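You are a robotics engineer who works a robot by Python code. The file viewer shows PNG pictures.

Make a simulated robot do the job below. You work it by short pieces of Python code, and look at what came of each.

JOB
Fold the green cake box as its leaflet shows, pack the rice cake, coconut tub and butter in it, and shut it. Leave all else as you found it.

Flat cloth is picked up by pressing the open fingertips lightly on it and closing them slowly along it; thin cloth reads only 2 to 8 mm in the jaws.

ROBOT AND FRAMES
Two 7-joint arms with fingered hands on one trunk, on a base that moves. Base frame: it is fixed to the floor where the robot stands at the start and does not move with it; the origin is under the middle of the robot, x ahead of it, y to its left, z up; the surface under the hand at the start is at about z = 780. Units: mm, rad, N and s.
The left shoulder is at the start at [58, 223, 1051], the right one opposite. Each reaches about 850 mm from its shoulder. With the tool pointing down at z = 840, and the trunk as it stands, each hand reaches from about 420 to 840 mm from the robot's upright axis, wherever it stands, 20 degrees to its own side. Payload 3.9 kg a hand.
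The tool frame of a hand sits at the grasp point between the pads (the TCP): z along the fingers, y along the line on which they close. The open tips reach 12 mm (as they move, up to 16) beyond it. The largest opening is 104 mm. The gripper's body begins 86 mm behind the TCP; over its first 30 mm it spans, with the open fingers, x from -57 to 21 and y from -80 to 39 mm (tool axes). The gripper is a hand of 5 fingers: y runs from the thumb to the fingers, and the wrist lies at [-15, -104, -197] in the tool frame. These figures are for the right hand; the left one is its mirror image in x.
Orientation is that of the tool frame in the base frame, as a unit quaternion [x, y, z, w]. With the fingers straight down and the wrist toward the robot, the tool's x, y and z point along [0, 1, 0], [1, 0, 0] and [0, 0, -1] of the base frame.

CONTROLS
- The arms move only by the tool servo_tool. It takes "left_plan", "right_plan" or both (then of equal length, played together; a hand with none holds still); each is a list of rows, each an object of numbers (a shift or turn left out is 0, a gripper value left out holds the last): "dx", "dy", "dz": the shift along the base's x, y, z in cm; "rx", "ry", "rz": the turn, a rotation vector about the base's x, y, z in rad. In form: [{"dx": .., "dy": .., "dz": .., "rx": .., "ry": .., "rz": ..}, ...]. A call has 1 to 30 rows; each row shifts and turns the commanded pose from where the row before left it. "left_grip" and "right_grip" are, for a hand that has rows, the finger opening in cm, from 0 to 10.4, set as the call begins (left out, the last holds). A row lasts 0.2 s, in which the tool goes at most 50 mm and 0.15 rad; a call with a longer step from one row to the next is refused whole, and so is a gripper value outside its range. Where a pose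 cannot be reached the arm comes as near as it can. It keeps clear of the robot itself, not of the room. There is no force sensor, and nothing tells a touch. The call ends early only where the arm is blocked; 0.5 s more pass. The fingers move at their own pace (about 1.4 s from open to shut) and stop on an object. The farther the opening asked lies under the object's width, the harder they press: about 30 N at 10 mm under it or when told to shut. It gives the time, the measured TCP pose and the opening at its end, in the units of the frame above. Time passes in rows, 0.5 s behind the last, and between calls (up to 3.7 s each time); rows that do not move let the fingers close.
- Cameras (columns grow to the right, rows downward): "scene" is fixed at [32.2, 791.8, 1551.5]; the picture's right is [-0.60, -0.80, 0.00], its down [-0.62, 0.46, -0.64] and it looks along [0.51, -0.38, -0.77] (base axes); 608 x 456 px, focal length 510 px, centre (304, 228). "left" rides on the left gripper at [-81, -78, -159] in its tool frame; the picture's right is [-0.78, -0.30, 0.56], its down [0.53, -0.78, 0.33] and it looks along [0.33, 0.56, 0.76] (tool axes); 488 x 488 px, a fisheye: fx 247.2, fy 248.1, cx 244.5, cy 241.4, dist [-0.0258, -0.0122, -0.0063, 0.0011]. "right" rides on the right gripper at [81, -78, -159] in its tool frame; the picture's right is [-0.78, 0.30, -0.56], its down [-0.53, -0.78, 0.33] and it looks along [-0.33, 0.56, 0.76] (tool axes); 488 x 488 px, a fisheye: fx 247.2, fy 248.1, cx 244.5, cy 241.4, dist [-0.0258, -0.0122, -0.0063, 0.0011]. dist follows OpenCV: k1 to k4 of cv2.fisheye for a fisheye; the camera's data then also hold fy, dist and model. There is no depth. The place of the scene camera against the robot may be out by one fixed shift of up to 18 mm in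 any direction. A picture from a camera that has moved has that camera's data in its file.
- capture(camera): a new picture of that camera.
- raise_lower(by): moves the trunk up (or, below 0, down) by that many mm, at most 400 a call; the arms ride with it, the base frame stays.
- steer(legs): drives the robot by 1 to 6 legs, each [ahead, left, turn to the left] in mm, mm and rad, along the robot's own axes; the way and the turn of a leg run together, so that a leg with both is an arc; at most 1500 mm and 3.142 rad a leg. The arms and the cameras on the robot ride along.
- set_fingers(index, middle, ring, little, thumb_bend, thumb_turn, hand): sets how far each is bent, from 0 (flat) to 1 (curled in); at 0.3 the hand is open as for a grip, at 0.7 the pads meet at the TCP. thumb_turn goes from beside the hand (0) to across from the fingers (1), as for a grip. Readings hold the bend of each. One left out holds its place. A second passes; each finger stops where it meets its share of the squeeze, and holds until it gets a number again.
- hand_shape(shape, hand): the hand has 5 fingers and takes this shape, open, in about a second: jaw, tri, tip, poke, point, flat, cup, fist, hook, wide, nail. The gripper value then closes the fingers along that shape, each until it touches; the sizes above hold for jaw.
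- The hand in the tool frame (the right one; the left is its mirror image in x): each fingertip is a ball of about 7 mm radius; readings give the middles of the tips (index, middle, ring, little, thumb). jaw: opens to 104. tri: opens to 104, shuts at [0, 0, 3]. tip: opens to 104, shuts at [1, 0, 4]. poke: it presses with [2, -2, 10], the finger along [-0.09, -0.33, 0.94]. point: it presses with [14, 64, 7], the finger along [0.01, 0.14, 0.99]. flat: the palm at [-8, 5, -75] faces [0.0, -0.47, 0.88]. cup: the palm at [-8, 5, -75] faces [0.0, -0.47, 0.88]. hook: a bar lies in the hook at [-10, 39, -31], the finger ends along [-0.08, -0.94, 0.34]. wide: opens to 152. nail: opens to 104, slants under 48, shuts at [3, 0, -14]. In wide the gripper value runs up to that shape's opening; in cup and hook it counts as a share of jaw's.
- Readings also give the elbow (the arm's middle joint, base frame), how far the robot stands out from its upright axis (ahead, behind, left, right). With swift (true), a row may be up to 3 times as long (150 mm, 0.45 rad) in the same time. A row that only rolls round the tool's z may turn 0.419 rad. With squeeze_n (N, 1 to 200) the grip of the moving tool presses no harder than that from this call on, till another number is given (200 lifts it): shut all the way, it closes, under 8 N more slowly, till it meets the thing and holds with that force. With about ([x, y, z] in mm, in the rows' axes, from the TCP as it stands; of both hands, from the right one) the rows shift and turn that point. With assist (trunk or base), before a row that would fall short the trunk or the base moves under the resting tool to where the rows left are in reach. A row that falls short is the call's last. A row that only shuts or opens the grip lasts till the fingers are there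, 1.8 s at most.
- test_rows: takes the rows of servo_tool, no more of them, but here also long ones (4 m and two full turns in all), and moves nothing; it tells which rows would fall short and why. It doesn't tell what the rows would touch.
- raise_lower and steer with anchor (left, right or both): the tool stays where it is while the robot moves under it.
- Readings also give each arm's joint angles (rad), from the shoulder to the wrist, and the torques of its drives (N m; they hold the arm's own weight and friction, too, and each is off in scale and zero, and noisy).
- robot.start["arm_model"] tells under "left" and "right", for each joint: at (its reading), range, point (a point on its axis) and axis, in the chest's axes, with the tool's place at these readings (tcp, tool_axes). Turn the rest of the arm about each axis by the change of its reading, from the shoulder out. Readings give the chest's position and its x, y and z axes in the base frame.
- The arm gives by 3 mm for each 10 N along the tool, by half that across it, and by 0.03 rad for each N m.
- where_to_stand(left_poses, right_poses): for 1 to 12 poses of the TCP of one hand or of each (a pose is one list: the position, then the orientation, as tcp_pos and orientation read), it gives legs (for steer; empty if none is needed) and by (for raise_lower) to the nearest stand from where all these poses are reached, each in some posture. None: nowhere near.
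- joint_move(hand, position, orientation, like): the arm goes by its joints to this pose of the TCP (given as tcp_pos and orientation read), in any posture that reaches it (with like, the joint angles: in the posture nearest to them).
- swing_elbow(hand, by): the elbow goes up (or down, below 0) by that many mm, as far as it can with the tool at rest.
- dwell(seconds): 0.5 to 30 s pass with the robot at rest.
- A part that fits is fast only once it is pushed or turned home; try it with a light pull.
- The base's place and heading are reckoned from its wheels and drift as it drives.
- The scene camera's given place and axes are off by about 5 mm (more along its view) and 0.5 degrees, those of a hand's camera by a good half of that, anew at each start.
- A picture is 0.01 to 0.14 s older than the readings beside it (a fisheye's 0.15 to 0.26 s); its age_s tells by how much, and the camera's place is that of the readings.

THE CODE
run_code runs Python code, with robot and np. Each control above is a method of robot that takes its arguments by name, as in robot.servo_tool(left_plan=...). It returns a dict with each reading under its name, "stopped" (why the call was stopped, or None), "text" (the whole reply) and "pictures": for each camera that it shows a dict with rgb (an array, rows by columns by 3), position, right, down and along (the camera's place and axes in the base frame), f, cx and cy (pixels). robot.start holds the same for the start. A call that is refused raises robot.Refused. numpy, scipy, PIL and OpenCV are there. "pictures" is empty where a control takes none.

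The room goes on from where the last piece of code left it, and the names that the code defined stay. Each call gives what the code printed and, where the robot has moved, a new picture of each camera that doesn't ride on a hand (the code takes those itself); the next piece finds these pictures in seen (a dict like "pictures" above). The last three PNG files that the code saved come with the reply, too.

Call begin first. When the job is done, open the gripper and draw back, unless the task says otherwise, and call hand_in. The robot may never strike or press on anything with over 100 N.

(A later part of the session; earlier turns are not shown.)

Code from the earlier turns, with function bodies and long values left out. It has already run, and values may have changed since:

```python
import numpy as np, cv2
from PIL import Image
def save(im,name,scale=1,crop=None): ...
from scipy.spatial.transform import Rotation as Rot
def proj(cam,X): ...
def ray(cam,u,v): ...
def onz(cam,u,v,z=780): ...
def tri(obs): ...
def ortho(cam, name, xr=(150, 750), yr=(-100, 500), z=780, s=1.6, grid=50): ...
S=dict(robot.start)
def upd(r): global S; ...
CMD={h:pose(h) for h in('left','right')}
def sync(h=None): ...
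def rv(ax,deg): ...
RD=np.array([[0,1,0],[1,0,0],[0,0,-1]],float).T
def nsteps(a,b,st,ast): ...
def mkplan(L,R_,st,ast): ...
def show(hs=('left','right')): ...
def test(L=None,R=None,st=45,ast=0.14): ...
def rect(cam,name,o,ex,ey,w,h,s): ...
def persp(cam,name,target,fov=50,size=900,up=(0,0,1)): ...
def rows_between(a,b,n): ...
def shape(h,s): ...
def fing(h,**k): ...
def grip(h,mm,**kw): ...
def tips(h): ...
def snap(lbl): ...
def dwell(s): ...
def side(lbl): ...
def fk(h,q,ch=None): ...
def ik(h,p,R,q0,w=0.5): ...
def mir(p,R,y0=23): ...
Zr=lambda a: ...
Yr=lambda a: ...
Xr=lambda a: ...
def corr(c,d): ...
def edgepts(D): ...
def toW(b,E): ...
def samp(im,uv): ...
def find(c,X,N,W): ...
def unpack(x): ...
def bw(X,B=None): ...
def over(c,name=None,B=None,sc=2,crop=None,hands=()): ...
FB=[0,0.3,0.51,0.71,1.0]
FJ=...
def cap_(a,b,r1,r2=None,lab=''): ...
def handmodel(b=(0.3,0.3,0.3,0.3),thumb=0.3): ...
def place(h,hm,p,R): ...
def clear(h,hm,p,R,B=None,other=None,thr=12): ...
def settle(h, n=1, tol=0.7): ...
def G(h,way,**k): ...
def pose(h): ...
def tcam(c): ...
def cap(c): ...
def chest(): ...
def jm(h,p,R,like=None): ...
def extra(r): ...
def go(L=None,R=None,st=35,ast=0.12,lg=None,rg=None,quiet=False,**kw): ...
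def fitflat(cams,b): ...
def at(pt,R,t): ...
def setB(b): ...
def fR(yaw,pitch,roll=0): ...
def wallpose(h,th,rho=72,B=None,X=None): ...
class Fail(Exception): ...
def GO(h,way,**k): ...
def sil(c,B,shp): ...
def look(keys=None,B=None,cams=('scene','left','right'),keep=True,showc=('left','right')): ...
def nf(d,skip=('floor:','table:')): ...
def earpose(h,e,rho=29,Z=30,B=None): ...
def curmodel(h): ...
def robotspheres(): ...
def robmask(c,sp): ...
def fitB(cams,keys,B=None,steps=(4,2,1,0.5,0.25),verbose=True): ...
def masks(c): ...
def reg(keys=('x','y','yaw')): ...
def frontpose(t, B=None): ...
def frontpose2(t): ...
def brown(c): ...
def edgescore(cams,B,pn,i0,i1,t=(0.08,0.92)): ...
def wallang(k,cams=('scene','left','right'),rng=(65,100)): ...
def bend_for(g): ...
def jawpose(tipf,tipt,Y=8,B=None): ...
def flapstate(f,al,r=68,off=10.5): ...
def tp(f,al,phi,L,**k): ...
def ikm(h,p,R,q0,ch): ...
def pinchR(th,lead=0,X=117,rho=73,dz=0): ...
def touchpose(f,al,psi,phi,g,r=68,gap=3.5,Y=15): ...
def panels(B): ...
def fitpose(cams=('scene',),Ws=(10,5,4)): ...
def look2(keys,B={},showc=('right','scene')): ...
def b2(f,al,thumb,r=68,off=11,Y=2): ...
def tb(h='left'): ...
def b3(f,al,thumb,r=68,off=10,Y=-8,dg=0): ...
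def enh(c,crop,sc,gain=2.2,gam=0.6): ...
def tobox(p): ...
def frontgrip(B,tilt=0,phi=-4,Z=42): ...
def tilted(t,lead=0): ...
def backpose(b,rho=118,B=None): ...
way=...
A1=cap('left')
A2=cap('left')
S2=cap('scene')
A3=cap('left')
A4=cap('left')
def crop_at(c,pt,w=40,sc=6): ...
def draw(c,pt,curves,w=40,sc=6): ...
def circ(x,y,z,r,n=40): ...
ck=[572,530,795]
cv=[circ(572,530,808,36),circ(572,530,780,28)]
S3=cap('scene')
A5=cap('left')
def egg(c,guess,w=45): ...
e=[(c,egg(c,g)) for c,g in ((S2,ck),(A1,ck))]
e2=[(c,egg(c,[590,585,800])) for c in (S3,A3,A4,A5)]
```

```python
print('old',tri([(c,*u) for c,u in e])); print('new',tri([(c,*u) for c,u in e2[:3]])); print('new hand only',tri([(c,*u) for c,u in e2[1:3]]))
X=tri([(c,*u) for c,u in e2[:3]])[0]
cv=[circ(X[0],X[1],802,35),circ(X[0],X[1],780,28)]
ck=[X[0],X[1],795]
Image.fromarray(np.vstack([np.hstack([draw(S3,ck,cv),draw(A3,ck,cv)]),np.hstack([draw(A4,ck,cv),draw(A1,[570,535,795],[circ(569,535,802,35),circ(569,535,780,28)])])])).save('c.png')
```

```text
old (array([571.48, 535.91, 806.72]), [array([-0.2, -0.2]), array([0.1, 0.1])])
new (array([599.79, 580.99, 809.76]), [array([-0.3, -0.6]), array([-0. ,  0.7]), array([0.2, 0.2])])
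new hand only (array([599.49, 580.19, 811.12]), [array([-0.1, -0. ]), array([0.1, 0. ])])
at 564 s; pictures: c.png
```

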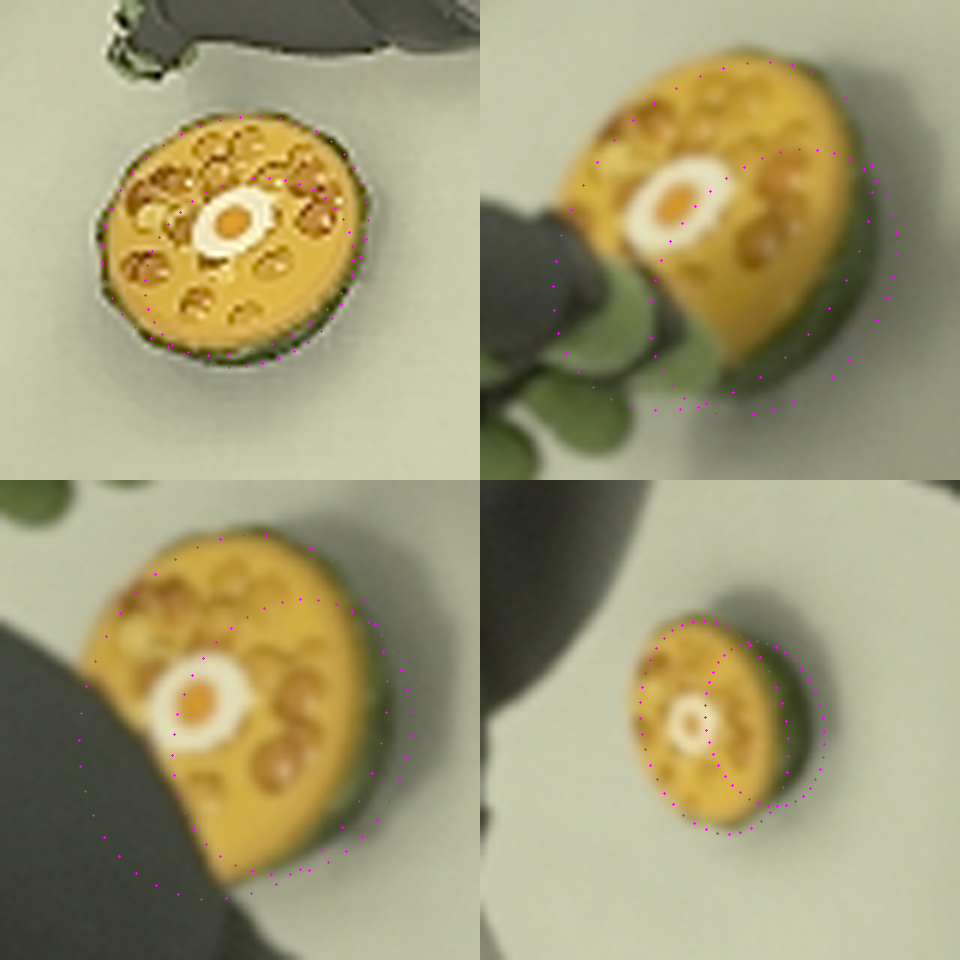

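```python
tb_=[690,192,800]; bt_=[462,265,790]
def boxc(x,y,yaw,l,w,z,n=10):
    c=[(-l/2,-w/2),(l/2,-w/2),(l/2,w/2),(-l/2,w/2)]; out=[]
    for i in range(4):
        for t in np.linspace(0,1,n,endpoint=False):
            q=np.array(c[i])*(1-t)+np.array(c[(i+1)%4])*t; out.append(Zr(yaw)@[q[0],q[1],0]+[x,y,z])
    return np.array(out)
cvt=[circ(690,192,813,26),circ(690,192,780,22)]; cvb=[boxc(462,265,10,45,30,797),boxc(462,265,10,45,30,780)]
Image.fromarray(np.vstack([np.hstack([draw(c,tb_,cvt,27,7) for c in (S3,A1,A2)]),np.hstack([draw(c,bt_,cvb,27,7) for c in (S3,A1,A2)])])).save('c.png')
```

```text
at 564 s; pictures: c.png
```

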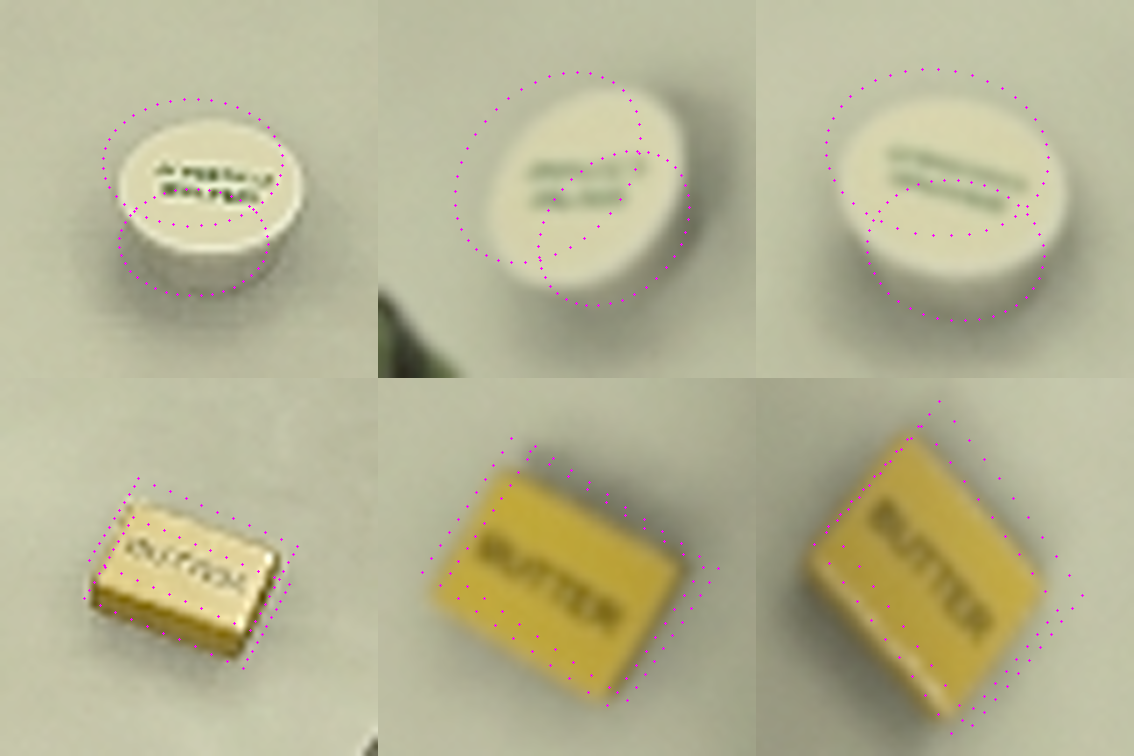

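```python
def uv(c,pt,x,y,w=27,sc=7):
    _,(u0,v0)=crop_at(c,pt,w,sc); return (c,u0+(x%378+.5)/sc-.5,v0+(y%378+.5)/sc-.5)
Tt=tri([uv(S3,tb_,211,186),uv(A1,tb_,588,188),uv(A2,tb_,953,187)]); print(Tt)
co=[]
for a,b,c in zip([(131,502),(279,553),(241,627),(91,577)],[(505,468),(686,567),(603,705),(425,597)],[(910,432),(1048,585),(958,715),(812,553)]):
    t=tri([uv(S3,bt_,*a),uv(A1,bt_,*b),uv(A2,bt_,*c)]); print(t); co.append(t[0])
co=np.array(co); print(co.mean(0),[np.linalg.norm(co[i]-co[(i+1)%4]) for i in range(4)]); d=co[0]-co[1]+co[3]-co[2]; by=np.degrees(np.arctan2(d[1],d[0])); print(by)
x,y,z=Tt[0]; bx_,by_,bz_=co.mean(0)
cvt=[circ(x,y,z,26.5),circ(x,y,780,22)]; cvb=[boxc(bx_,by_,by,41,29,bz_),boxc(bx_,by_,by,41,29,780)]
Image.fromarray(np.vstack([np.hstack([draw(c,tb_,cvt,27,7) for c in (S3,A1,A2)]),np.hstack([draw(c,bt_,cvb,27,7) for c in (S3,A1,A2)])])).save('c.png')
```

```text
(array([686.21, 189.72, 802.05]), [array([-0.5,  0.5]), array([-0.7, -0.3]), array([1.2, 0. ])])
(array([485.45, 259.69, 792.6 ]), [array([-0.3,  0.3]), array([-0.4, -0.2]), array([0.8, 0.1])])
(array([446.57, 248.98, 791.91]), [array([-0.4,  0.4]), array([-0.6, -0.5]), array([1. , 0.5])])
(array([439.3 , 276.68, 796.02]), [array([0. , 0.4]), array([-0.8, -0.6]), array([0.7, 0.4])])
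(array([478.78, 287.26, 794.84]), [array([-0.3,  0.3]), array([-0.5, -0.3]), array([0.8, 0.2])])
[462.53 268.15 793.84] [np.float64(40.334840819317435), np.float64(28.929109551868244), np.float64(40.89159853699001), np.float64(28.45127805302876)]
15.195398507457604
at 564 s; pictures: c.png
```

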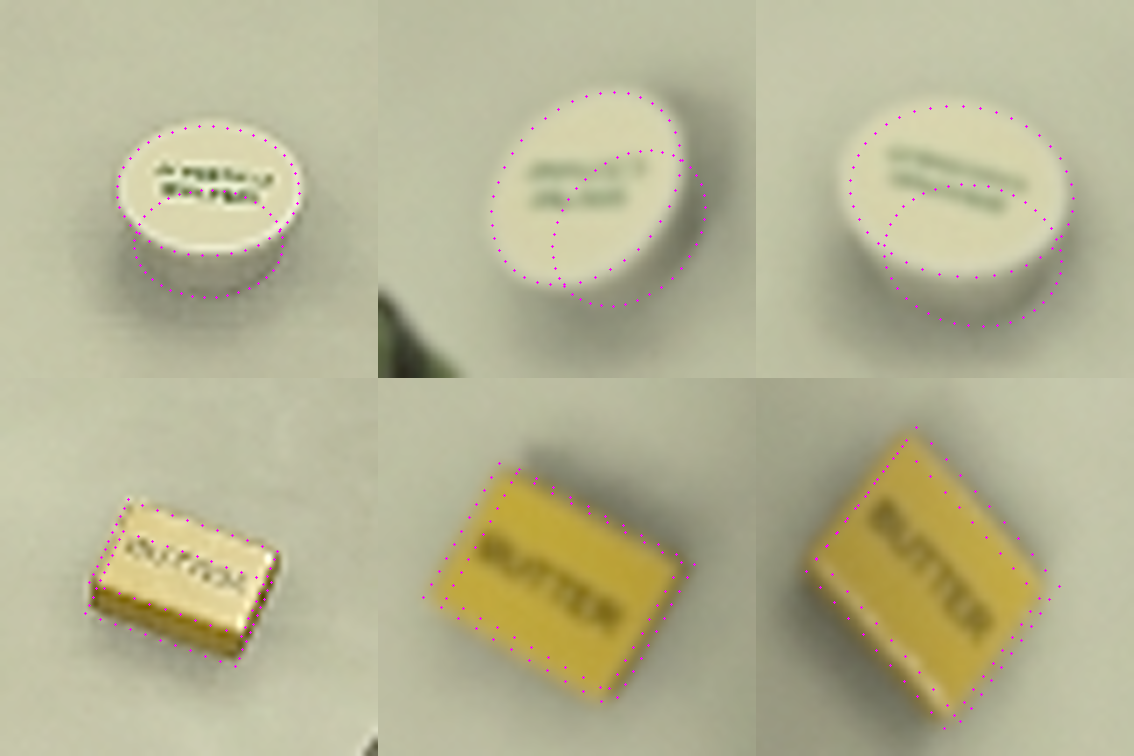

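```python
GO('left',[([572,560,890],Zr(10)@RD)])
def ttool(h='left'):
    p,R=pose(h); return np.round((tips(h)-p)@R,1)
for s in ('tri','tip','jaw'):
    shape('left',s); grip('left',40); r=dwell(1.0); print(s,ttool().tolist(),[l for l in (r['text'].split('\n') if r else []) if 'bend' in l or 'bent' in l][:1])
print(FB,FJ); print(S.keys())
```

```text
left [571.73 560.51 893.1 ] err [-0.27  0.51  3.1 ] deg [ 0.16 -0.17  0.  ] gap 96.0 q [ 1.99  1.18 -1.75  1.19  1.5  -1.    0.22]
tri [[-8.0, 26.4, 4.3], [9.5, 27.1, 4.5], [25.7, -7.1, -54.6], [36.0, -8.9, -62.2], [-0.0, -28.3, 3.2]] ['left_bend: [0.55, 0.55, 0.95, 0.96, 0.55, 1.0]']
tip [[0.4, 27.0, 4.2], [9.4, -4.4, -47.4], [25.7, -7.1, -54.6], [35.7, -9.1, -62.1], [1.0, -28.4, 2.7]] ['left_bend: [0.54, 0.93, 0.95, 0.96, 0.54, 1.0]']
jaw [[-5.6, 26.7, 4.0], [11.2, 26.5, 4.4], [27.4, 27.9, 0.5], [41.7, 29.6, -11.7], [0.0, -28.6, 2.7]] ['left_bend: [0.55, 0.54, 0.54, 0.55, 0.55, 1.0]']
[0, 0.3, 0.51, 0.71, 1.0] [[[ 68. -55.]
  [ 88. -40.]
  [100. -28.]]

 [[ 60. -43.]
  [ 58. -17.]
  [ 59.   3.]]

 [[ 54. -38.]
  [ 46. -12.]
  [ 32.   4.]]

 [[ 32. -38.]
  [ 15. -13.]
  [  4.   3.]]

 [[ 22. -35.]
  [ -5. -38.]
  [ -8. -57.]]]
dict_keys(['stopped', 'text', 'clock', 'left_tcp_pos', 'left_orientation', 'left_finger_gap', 'left_shape', 'left_bend', 'left_fingertips', 'left_joint angles', 'left_joint torques', 'left_elbow', 'right_tcp_pos', 'right_orientation', 'right_finger_gap', 'right_shape', 'right_bend', 'right_fingertips', 'right_joint angles', 'right_joint torques', 'right_elbow', 'trunk travel left (down, up)', 'robot x, y, heading', 'stands out', 'chest position', 'chest axes', 'pictures', 'arm_model', "left joints allow a turn about the tool's z of", 'taken', "right joints allow a turn about the tool's z of", 'left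 hand out of reach, approached as far as the arm can', 'right hand out of reach, approached as far as the arm can'])
at 576 s; pictures: scene
```

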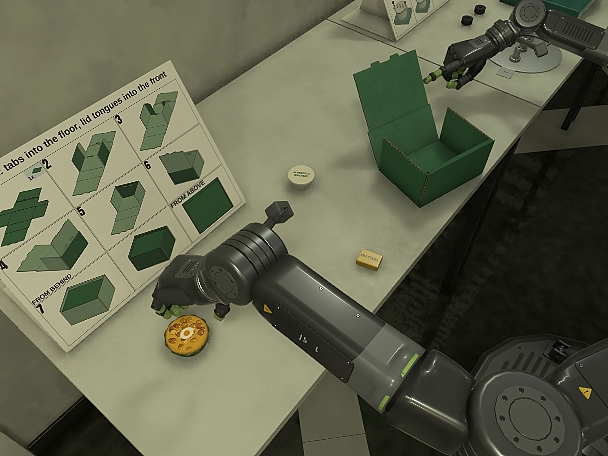

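```python
shape('left','tri'); grip('left',100)
Rc=Zr(30)@RD
test(L=[([600,581,850],Rc),([600,581,796],Rc)])
GO('left',[([600,581,860],Rc)]); settle('left')
A6=cap('left'); S4=cap('scene')
print(ttool())
for c,z in ((A6,811),(S4,808)):
    u=egg(c,[600,581,805]); print(u,onz(c,*u,z))
save(A6,'a.png',2)
```

```text
every row is in reach
left fingertips at the last pose, as now bent (base frame): [[487.0, 741.0, 793.0], [477.0, 754.0, 793.0], [420.0, 721.0, 852.0], [410.0, 728.0, 859.0], [400.0, 668.0, 795.0]]
left [601.08 580.02 861.8 ] err [ 1.08 -0.98  1.8 ] deg [ 0.21 -0.3   0.03] gap 97.8 q [ 1.92  1.06 -1.79  1.07  1.31 -0.99  0.64]
[[ -7.7  55.9   4.1]
 [  9.3  56.8   4.5]
 [ 25.7  -7.  -55.4]
 [ 35.7  -9.  -61.5]
 [  0.4 -56.8   2. ]]
(np.float64(277.06081081081084), np.float64(292.76013513513516)) [599.8  581.08 811.  ]
(np.float64(186.16949152542372), np.float64(332.5508474576271)) [599.63 580.92 808.  ]
at 579 s; pictures: scene, a.png
```

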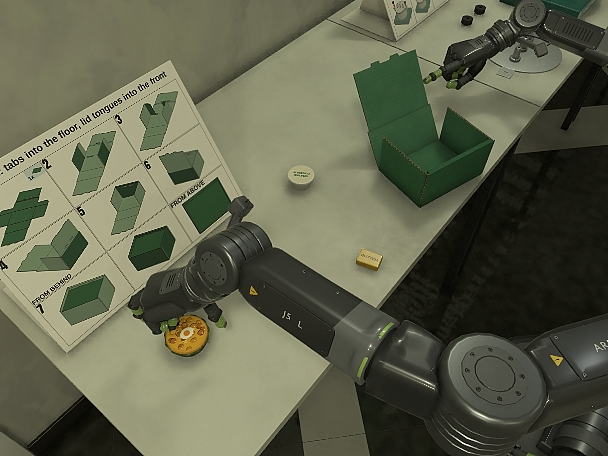

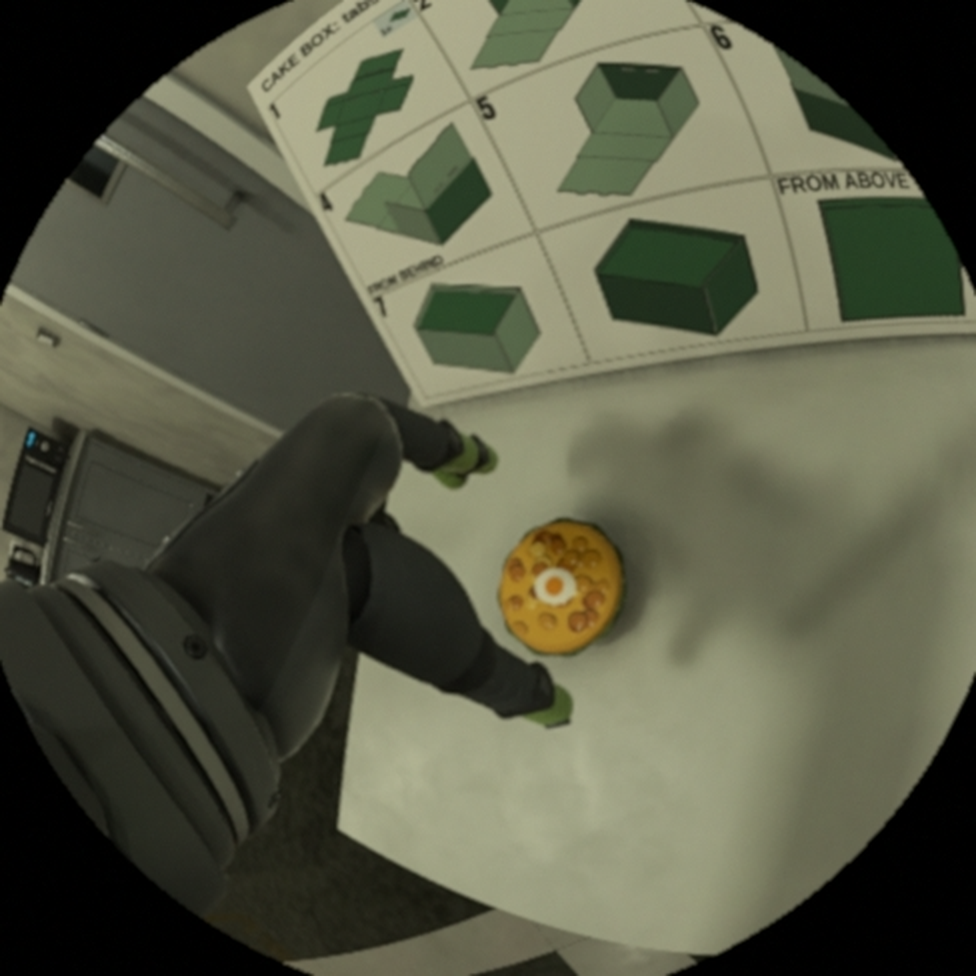

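```python
GO('left',[([599.5,581,825],Rc),([599.5,581,798],Rc)],st=12); settle('left'); show(['left'])
A7=cap('left')
grip('left',0,squeeze_n=6); dwell(1.0); show(['left']); print(ttool())
A8=cap('left')
Image.fromarray(np.hstack([enh(A7,(170,170,370,390),3),enh(A8,(170,170,370,390),3)])).save('a.png')
```

```text
left [601.35 582.74 797.5 ] err [ 1.85  1.74 -0.5 ] deg [-0.34  0.12  0.07] gap 97.8 q [ 1.8   1.04 -1.83  1.03  1.32 -0.85  0.68]
left [599.99 581.02 797.3 ] err [ 0.49  0.02 -0.7 ] deg [ 0.55  0.16 -0.08] gap 97.8 q [ 1.81  1.05 -1.84  1.06  1.29 -0.86  0.7 ]
left [599.92 581.55 797.1 ] err [ 0.42  0.55 -0.9 ] deg [0.46 0.23 0.03] gap 68.9 q [ 1.81  1.05 -1.84  1.06  1.29 -0.86  0.7 ]
[[ -8.7  48.6   5. ]
 [  9.2  36.8   4.5]
 [ 24.6  -5.6 -65.5]
 [ 36.9  -5.9 -70.6]
 [ -0.8 -36.3   3.3]]
at 584 s; pictures: scene, a.png
```

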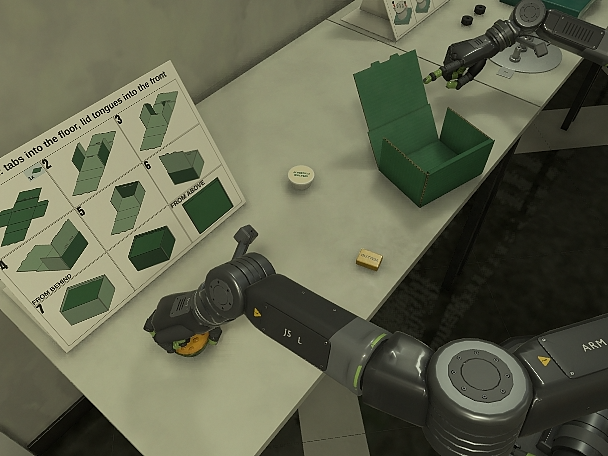

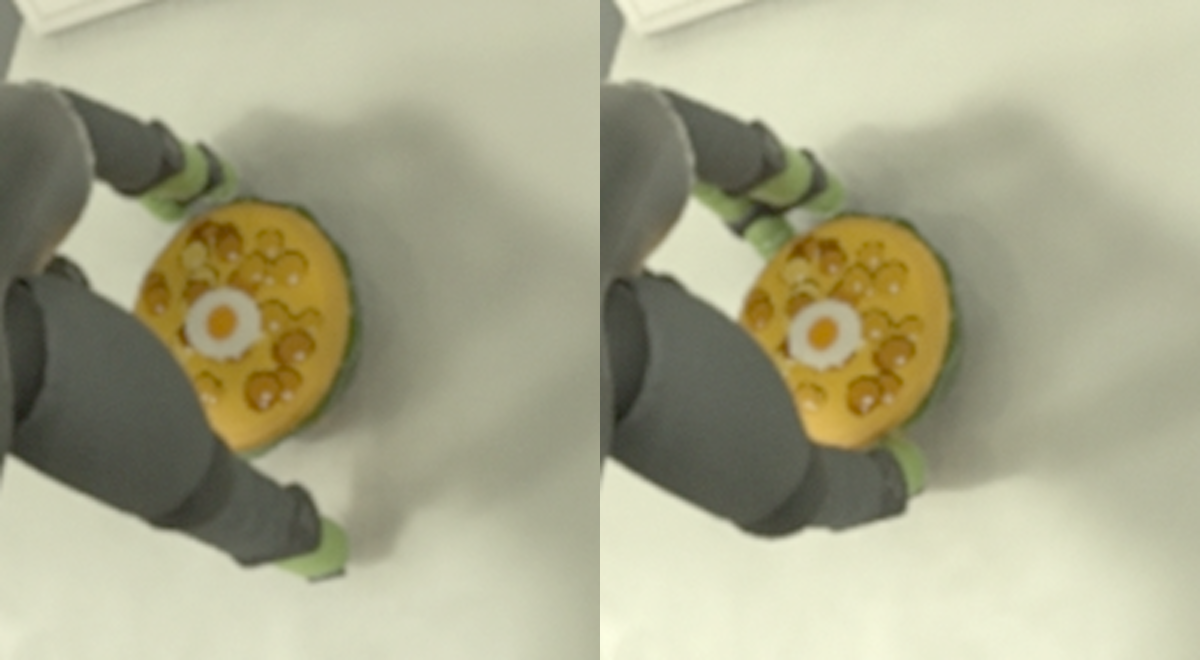

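```python
p,R=CMD['left']
GO('left',[(p+[0,0,3],R)]); dwell(1.5); show(['left']); print(ttool(),S['left_bend'])
A9=cap('left')
Image.fromarray(np.hstack([enh(A8,(170,170,370,390),3),enh(A9,(170,170,370,390),3)])).save('a.png')
```

```text
left [598.32 580.92 801.  ] err [-1.18 -0.08  0.  ] deg [0.46 0.23 0.03] gap 67.5 q [ 1.81  1.05 -1.84  1.07  1.29 -0.87  0.7 ]
left [598.32 580.92 800.9 ] err [-1.18 -0.08 -0.1 ] deg [0.46 0.23 0.03] gap 64.8 q [ 1.81  1.05 -1.84  1.07  1.29 -0.87  0.7 ]
[[ -7.3  47.5   4.3]
 [  8.7  35.9   3.1]
 [ 25.   -4.8 -66.3]
 [ 36.9  -5.9 -70.6]
 [  0.6 -34.    3. ]] [0.38, 0.48, 1.0, 1.0, 0.48, 1.0]
at 586 s; pictures: scene, a.png
```

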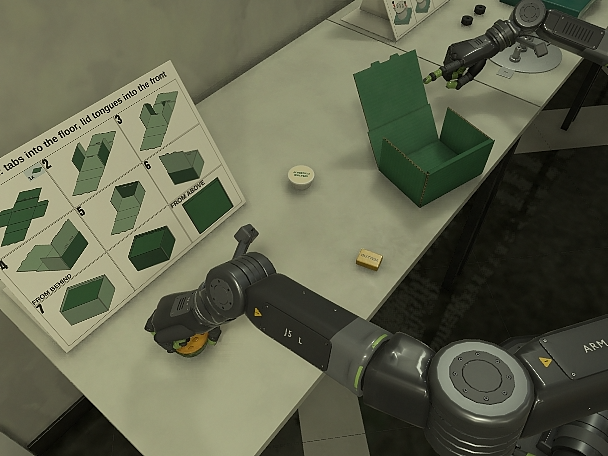

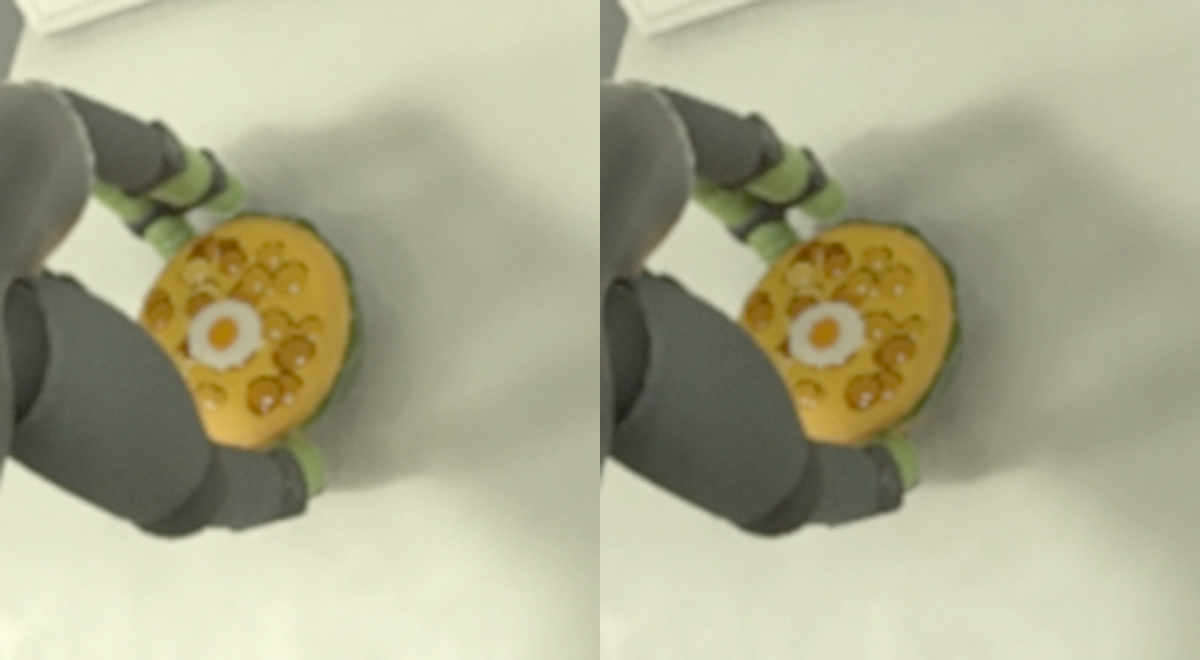

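```python
GO('left',[(p+[0,0,0],R)]); grip('left',92); dwell(0.5)
GO('left',[(p+[0,0,2.0],R)]); 
A7=cap('left'); print(ttool(),S['left_bend'],onz(A7,*egg(A7,[600,581,805]),811))
grip('left',0,squeeze_n=6); dwell(1.5); show(['left']); print(ttool(),S['left_bend'])
A9=cap('left')
Image.fromarray(np.hstack([enh(A7,(170,170,370,390),3),enh(A9,(170,170,370,390),3)])).save('a.png')
```

```text
left [598.46 581.09 796.7 ] err [-1.04  0.09 -1.3 ] deg [0.48 0.07 0.03] gap 64.3 q [ 1.81  1.05 -1.84  1.06  1.29 -0.86  0.7 ]
left [597.25 581.59 796.5 ] err [-2.25  0.59 -3.5 ] deg [0.46 0.23 0.03] gap 92.8 q [ 1.81  1.06 -1.83  1.07  1.28 -0.86  0.71]
Traceback (most recent call last):
  File "code118", line 3, in <module>
    A7=cap('left'); print(ttool(),S['left_bend'],onz(A7,*egg(A7,[600,581,805]),811))
                                                         ~~~^^^^^^^^^^^^^^^^^^
  File "code110", line 10, in egg
    n,lab,st,ce=cv2.connectedComponentsWithStats(wh); k=1+np.argmax(st[1:,4])
                                                          ~~~~~~~~~^^^^^^^^^^
ValueError: attempt to get argmax of an empty sequence
at 590 s; pictures: scene
```

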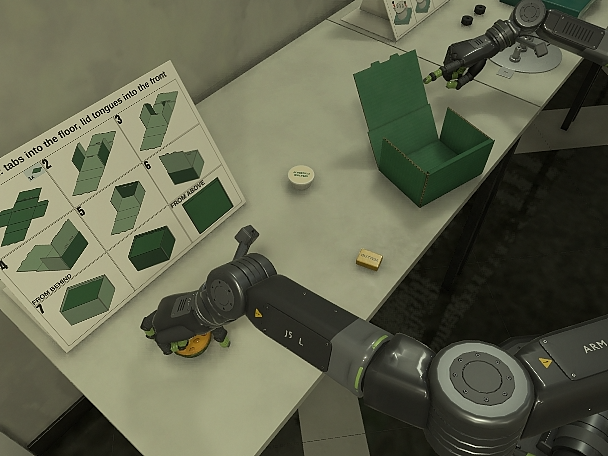

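```python
GO('left',[(p+[0,0,12],R),(p+[0,0,1.5],R)],st=8)
A7=cap('left'); print(ttool(),S['left_bend'])
cv=[circ(600,581,806,35),circ(600,581,783,28)]
Image.fromarray(draw(A7,[600,581,800],cv,110,4)).save('a.png')
```

```text
left [598.85 580.58 796.6 ] err [-0.65 -0.42 -2.9 ] deg [0.46 0.23 0.03] gap 92.8 q [ 1.8   1.05 -1.83  1.06  1.28 -0.87  0.7 ]
[[ -7.9  53.    4.5]
 [  9.3  53.7   3.8]
 [ 25.7  -6.9 -54.4]
 [ 36.2  -7.7 -62.3]
 [  0.8 -53.9   3.8]] [0.35, 0.35, 0.95, 0.96, 0.34, 0.98]
at 591 s; pictures: scene, a.png
```

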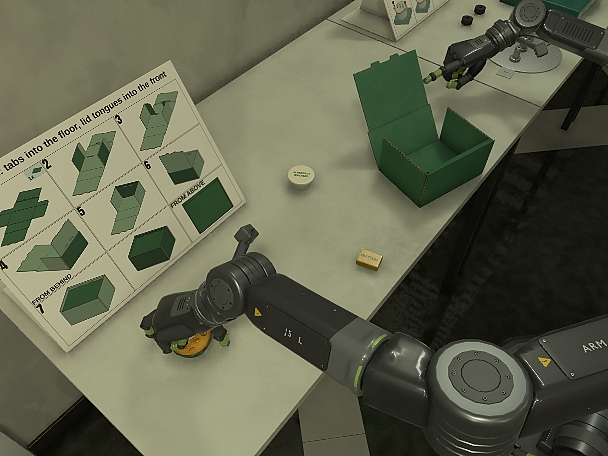

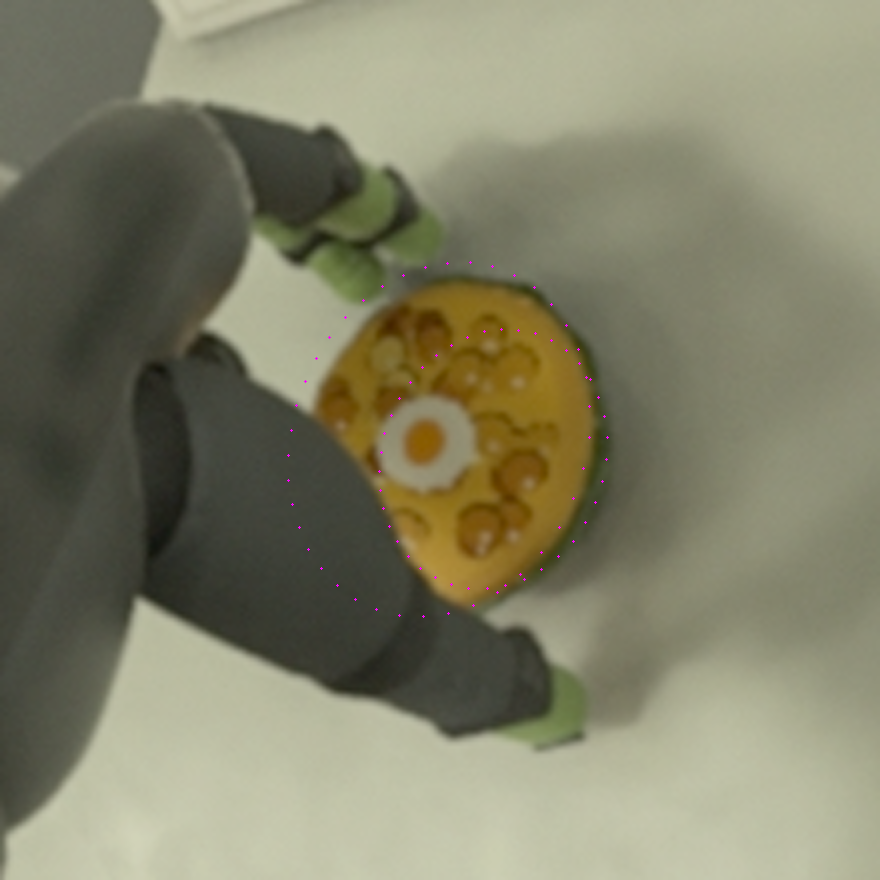

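```python
GO('left',[([599.3,579,802],R)])
grip('left',0,squeeze_n=8); dwell(1.5); show(['left']); print(ttool(),S['left_bend'])
A9=cap('left')
Image.fromarray(np.hstack([enh(A7,(170,170,370,390),3),enh(A9,(170,170,370,390),3)])).save('a.png')
```

```text
left [598.06 577.37 800.6 ] err [-1.24 -1.63 -1.4 ] deg [0.46 0.23 0.03] gap 92.8 q [ 1.81  1.05 -1.82  1.07  1.28 -0.88  0.71]
left [597.45 578.66 803.3 ] err [-1.85 -0.34  1.3 ] deg [0.46 0.23 0.03] gap 52.0 q [ 1.81  1.06 -1.82  1.08  1.28 -0.88  0.71]
[[ -9.9  30.5   3.6]
 [  8.9  31.4   2.9]
 [ 25.1  -4.8 -65.3]
 [ 36.2  -5.9 -69.6]
 [ -1.2 -37.8   2.9]] [0.52, 0.52, 1.0, 1.0, 0.5, 0.99]
at 596 s; pictures: scene, a.png
```

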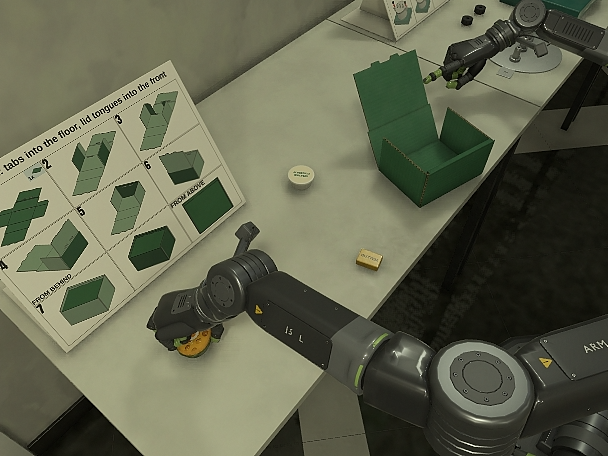

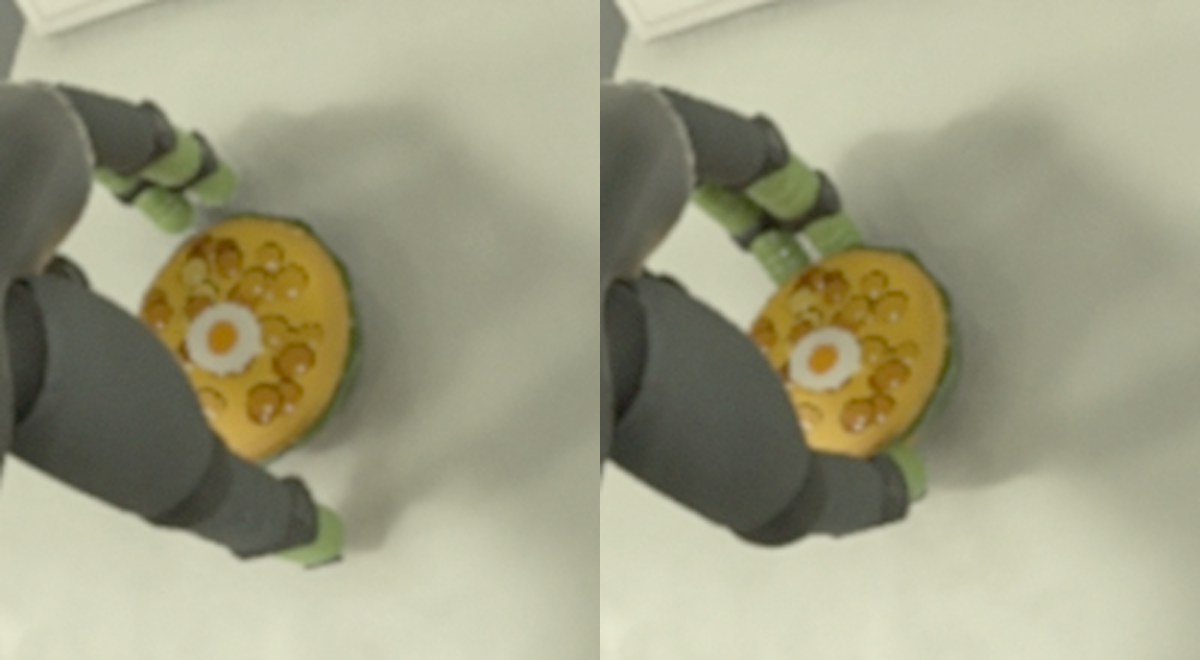

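```python
p,R=CMD['left']
GO('left',[(p+[0,0,15],R)],st=5); dwell(1.0); print(ttool(),S['left_bend'])
A10=cap('left'); S5=cap('scene')
pp=pose('left')[0]
cv=[circ(595,577,804,33.5),circ(595,577,783,28)]
cv2_=[c+(pp-[597.45,578.66,803.3]) for c in cv]
Image.fromarray(np.hstack([draw(A9,[600,581,800],cv,70,4),draw(A10,[600,581,815],cv2_,70,4)])).save('a.png')
Image.fromarray(draw(S5,[600,581,815],[c-[0,0,3] for c in cv2_],50,8)).save('s.png')
```

```text
left [597.74 577.35 817.1 ] err [-1.56 -1.65  0.1 ] deg [0.46 0.23 0.03] gap 50.0 q [ 1.84  1.06 -1.81  1.09  1.28 -0.91  0.7 ]
[[ -9.2  27.9   4.5]
 [  7.7  29.7   2.1]
 [ 24.5  -4.3 -65.5]
 [ 36.2  -5.9 -69.6]
 [  0.1 -37.4   2.4]] [0.54, 0.53, 1.0, 1.0, 0.5, 1.0]
at 598 s; pictures: scene, a.png, s.png
```

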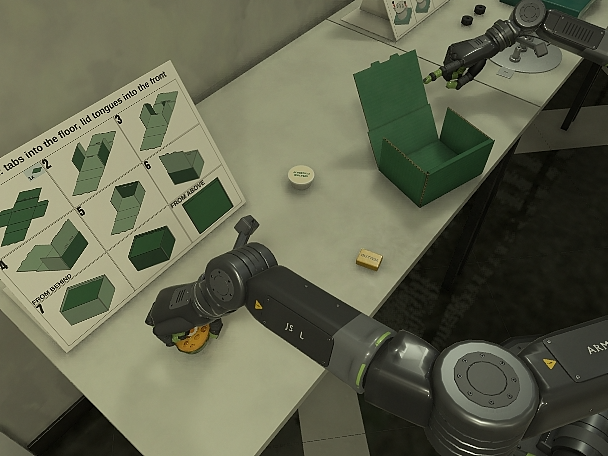

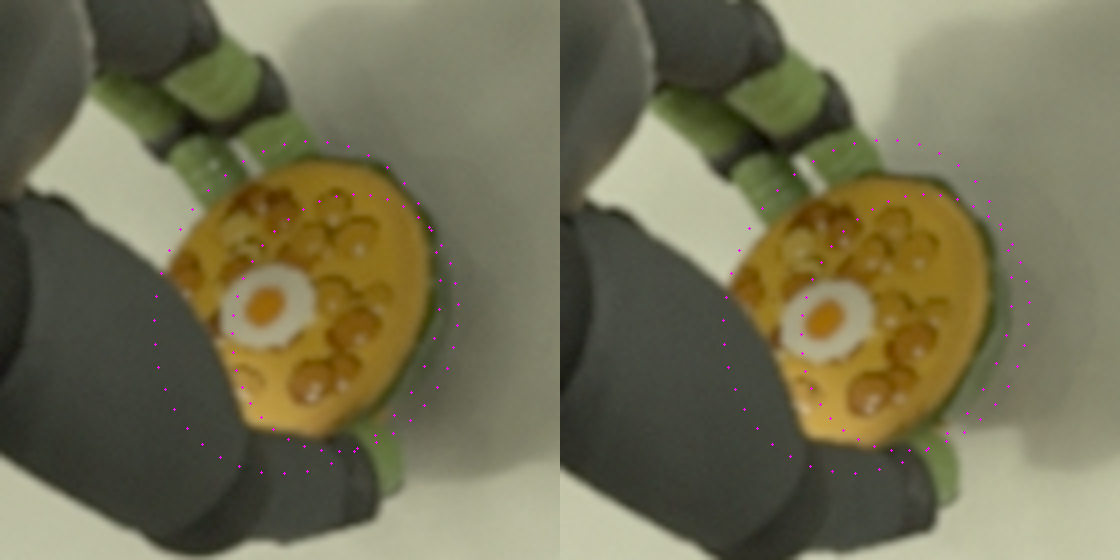

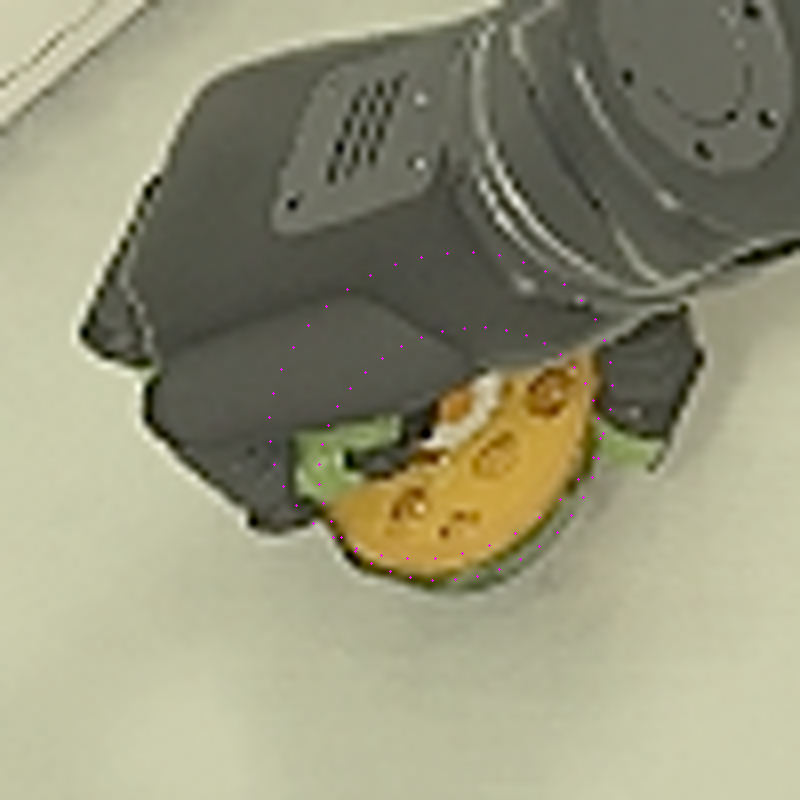

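```python
from scipy.optimize import minimize
from scipy.ndimage import map_coordinates
gx,gy=np.meshgrid(np.arange(-36,36.1,1),np.arange(-36,36.1,1)); m=np.hypot(gx,gy)<36
CKP=np.c_[gx[m],gy[m],np.clip(5*(1-(np.hypot(gx,gy)[m]/33)**2),0,None)]
def samp(c,X):
    u=proj(c,X); a=c['rgb'].astype(float); v=np.stack([map_coordinates(a[...,k],[u[:,1],u[:,0]],order=1) for k in range(3)],1); return v/np.median(v[:,0])
c6=np.array([599.8,581.08,805.]); T6=samp(A6,CKP+c6)
def ckfit(c,x0):
    def cost(x):
        Rr=Rot.from_rotvec(np.radians(x[3:])).as_matrix(); v=samp(c,CKP@Rr.T+x[:3]); ok=v[:,0]>0.5
        return np.mean(np.minimum(np.abs(v-T6).sum(1),0.4))
    best=None
    for k in range(8):
        r=minimize(cost,np.array(x0,float)+np.random.randn(6)*[1,1,1,4,4,4]*(k>0),method='Powell',options=dict(xtol=1e-2,ftol=1e-5))
        if best is None or r.fun<best.fun: best=r
    return best.x,best.fun
for c,x0 in ((A7,[598.5,578,805,0,0,0]),(A8,[599,579,805,0,0,0]),(A9,[595,577,805,0,5,0]),(A10,[595,577,819,-5,10,0])):
    x,f=ckfit(c,x0); print(np.round(x,1),round(f,3))
```

```text
[598.7 578.4 801.8  -5.   -6.6   3.5] 0.308
[600.9 579.1 800.4  -2.3  -0.9   3.5] 0.299
[594.9 579.  793.3 -28.   -2.9   1.2] 0.315
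[593.2 579.1 811.  -24.7 -12.6  11. ] 0.311
at 598 s; pictures: none, as the robot has not moved
```

```python
from scipy.optimize import least_squares
def uv2(c,pt,x,y,w,sc):
    _,(u0,v0)=crop_at(c,pt,w,sc); return np.array([u0+(x+.5)/sc-.5,v0+(y+.5)/sc-.5])
f7=[(425,441),(521,475),(480,530),(490,332),(515,368),(335,405),(390,352),(432,335)]
f10=[(825,320),(912,343),(870,393),(895,222),(920,247),(745,290),(801,245),(840,228)]
f9=[(265,307),(354,330),(312,381),(335,207),(357,235),(183,272),(241,232),(280,207)]
X7=np.array([onz(A7,*uv2(A7,[600,581,800],*f,110,4),z) for f,z in zip(f7,[811]+[809]*7)]); cc=X7[0]-[0,0,5]; X7=X7-cc; print(cc)
def pnp(c,U,x0):
    r=least_squares(lambda x:(proj(c,X7@Rot.from_rotvec(np.radians(x[3:])).as_matrix().T+x[:3])-U).ravel(),x0); return r.x,np.abs(r.fun).mean()
print(pnp(A9,np.array([uv2(A9,[600,581,800],x,y,70,4) for x,y in f9]),[595,577,805,0,0,0]))
print(pnp(A10,np.array([uv2(A10,[600,581,815],x-560,y,70,4) for x,y in f10]),[595,577,819,0,0,0]))
```

```text
[597.76 576.92 806.  ]
(array([593.54, 578.72, 802.62,  -1.41,  12.17,   2.62]), np.float64(0.4223876585701767))
(array([590.44, 578.69, 817.55,  -2.54,  14.87,   3.49]), np.float64(0.38025171524392576))
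at 598 s; pictures: none, as the robot has not moved
```

```python
GO('left',[(p+[0,0,5],R),(p+[0,0,0],R)],st=3)
fing('left',index=0.45,middle=0.45,thumb_bend=0.43); shape('left','tri'); grip('left',88); dwell(0.5)
A7b=cap('left'); show(['left']); print(ttool())
Image.fromarray(draw(A7b,[600,581,800],[circ(597,577,804,33.5)],110,4)).save('a.png')
```

```text
left [597.98 577.49 803.2 ] err [-1.32 -1.51  1.2 ] deg [0.46 0.23 0.03] gap 49.5 q [ 1.84  1.06 -1.86  1.08  1.29 -0.87  0.72]
left [597.86 577.42 803.5 ] err [-1.44 -1.58  1.5 ] deg [0.46 0.23 0.03] gap 91.6 q [ 1.84  1.06 -1.86  1.08  1.29 -0.87  0.72]
[[ -8.7  50.4   5.5]
 [  9.1  50.9   4. ]
 [ 25.1  -7.1 -56.2]
 [ 36.   -7.4 -61.6]
 [  0.1 -51.7   3.1]]
at 604 s; pictures: scene, a.png
```

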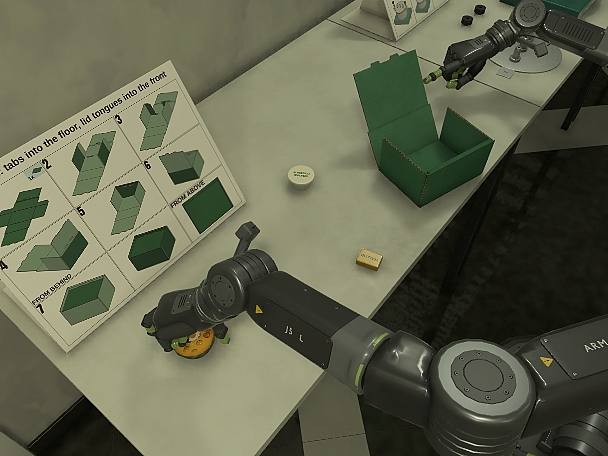

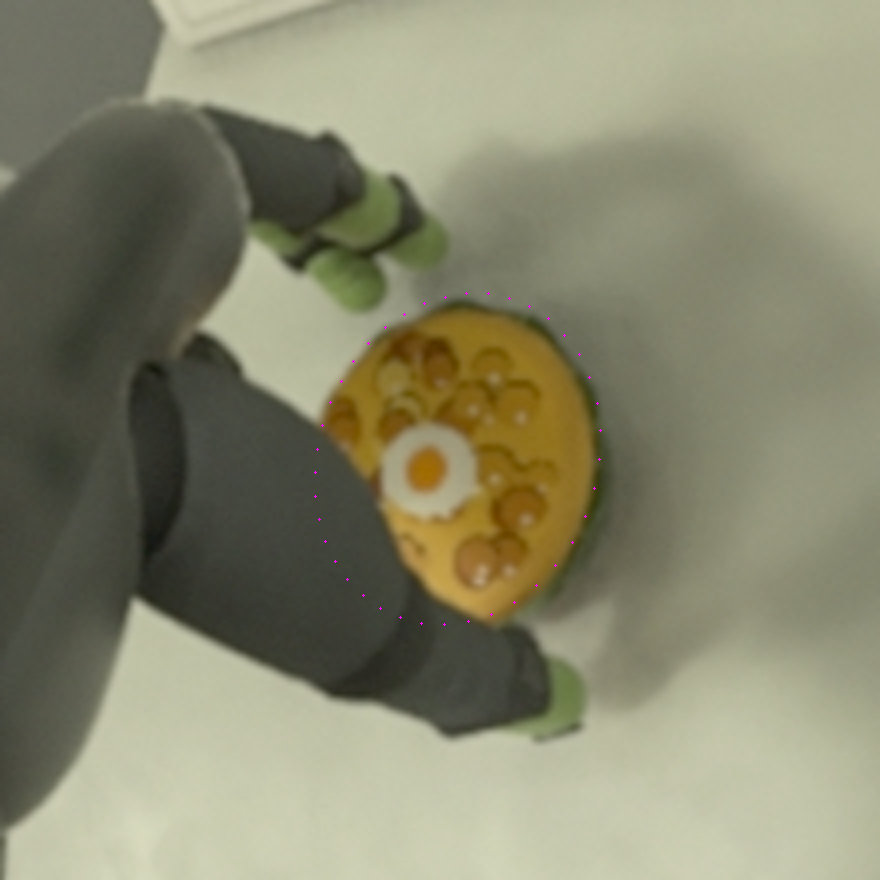

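```python
GO('left',[([596.5,578,797.5],R)],st=3)
grip('left',0,squeeze_n=6); dwell(1.5); show(['left']); print(ttool(),S['left_bend'])
A11=cap('left')
Image.fromarray(draw(A11,[600,581,800],[circ(595,577,804,33.5)],110,4)).save('a.png')
```

```text
left [593.84 577.8  800.7 ] err [-2.66 -0.2   3.2 ] deg [0.46 0.23 0.03] gap 91.6 q [ 1.83  1.07 -1.86  1.1   1.28 -0.87  0.73]
left [593.91 577.68 800.6 ] err [-2.59 -0.32  3.1 ] deg [0.46 0.23 0.03] gap 56.8 q [ 1.83  1.07 -1.86  1.1   1.28 -0.87  0.73]
[[ -8.6  33.7   3.9]
 [  8.6  34.    3.9]
 [ 25.   -5.1 -64.5]
 [ 37.1  -6.7 -69.9]
 [ -0.1 -38.5   3.2]] [0.49, 0.49, 1.0, 1.0, 0.47, 1.0]
at 607 s; pictures: scene, a.png
```

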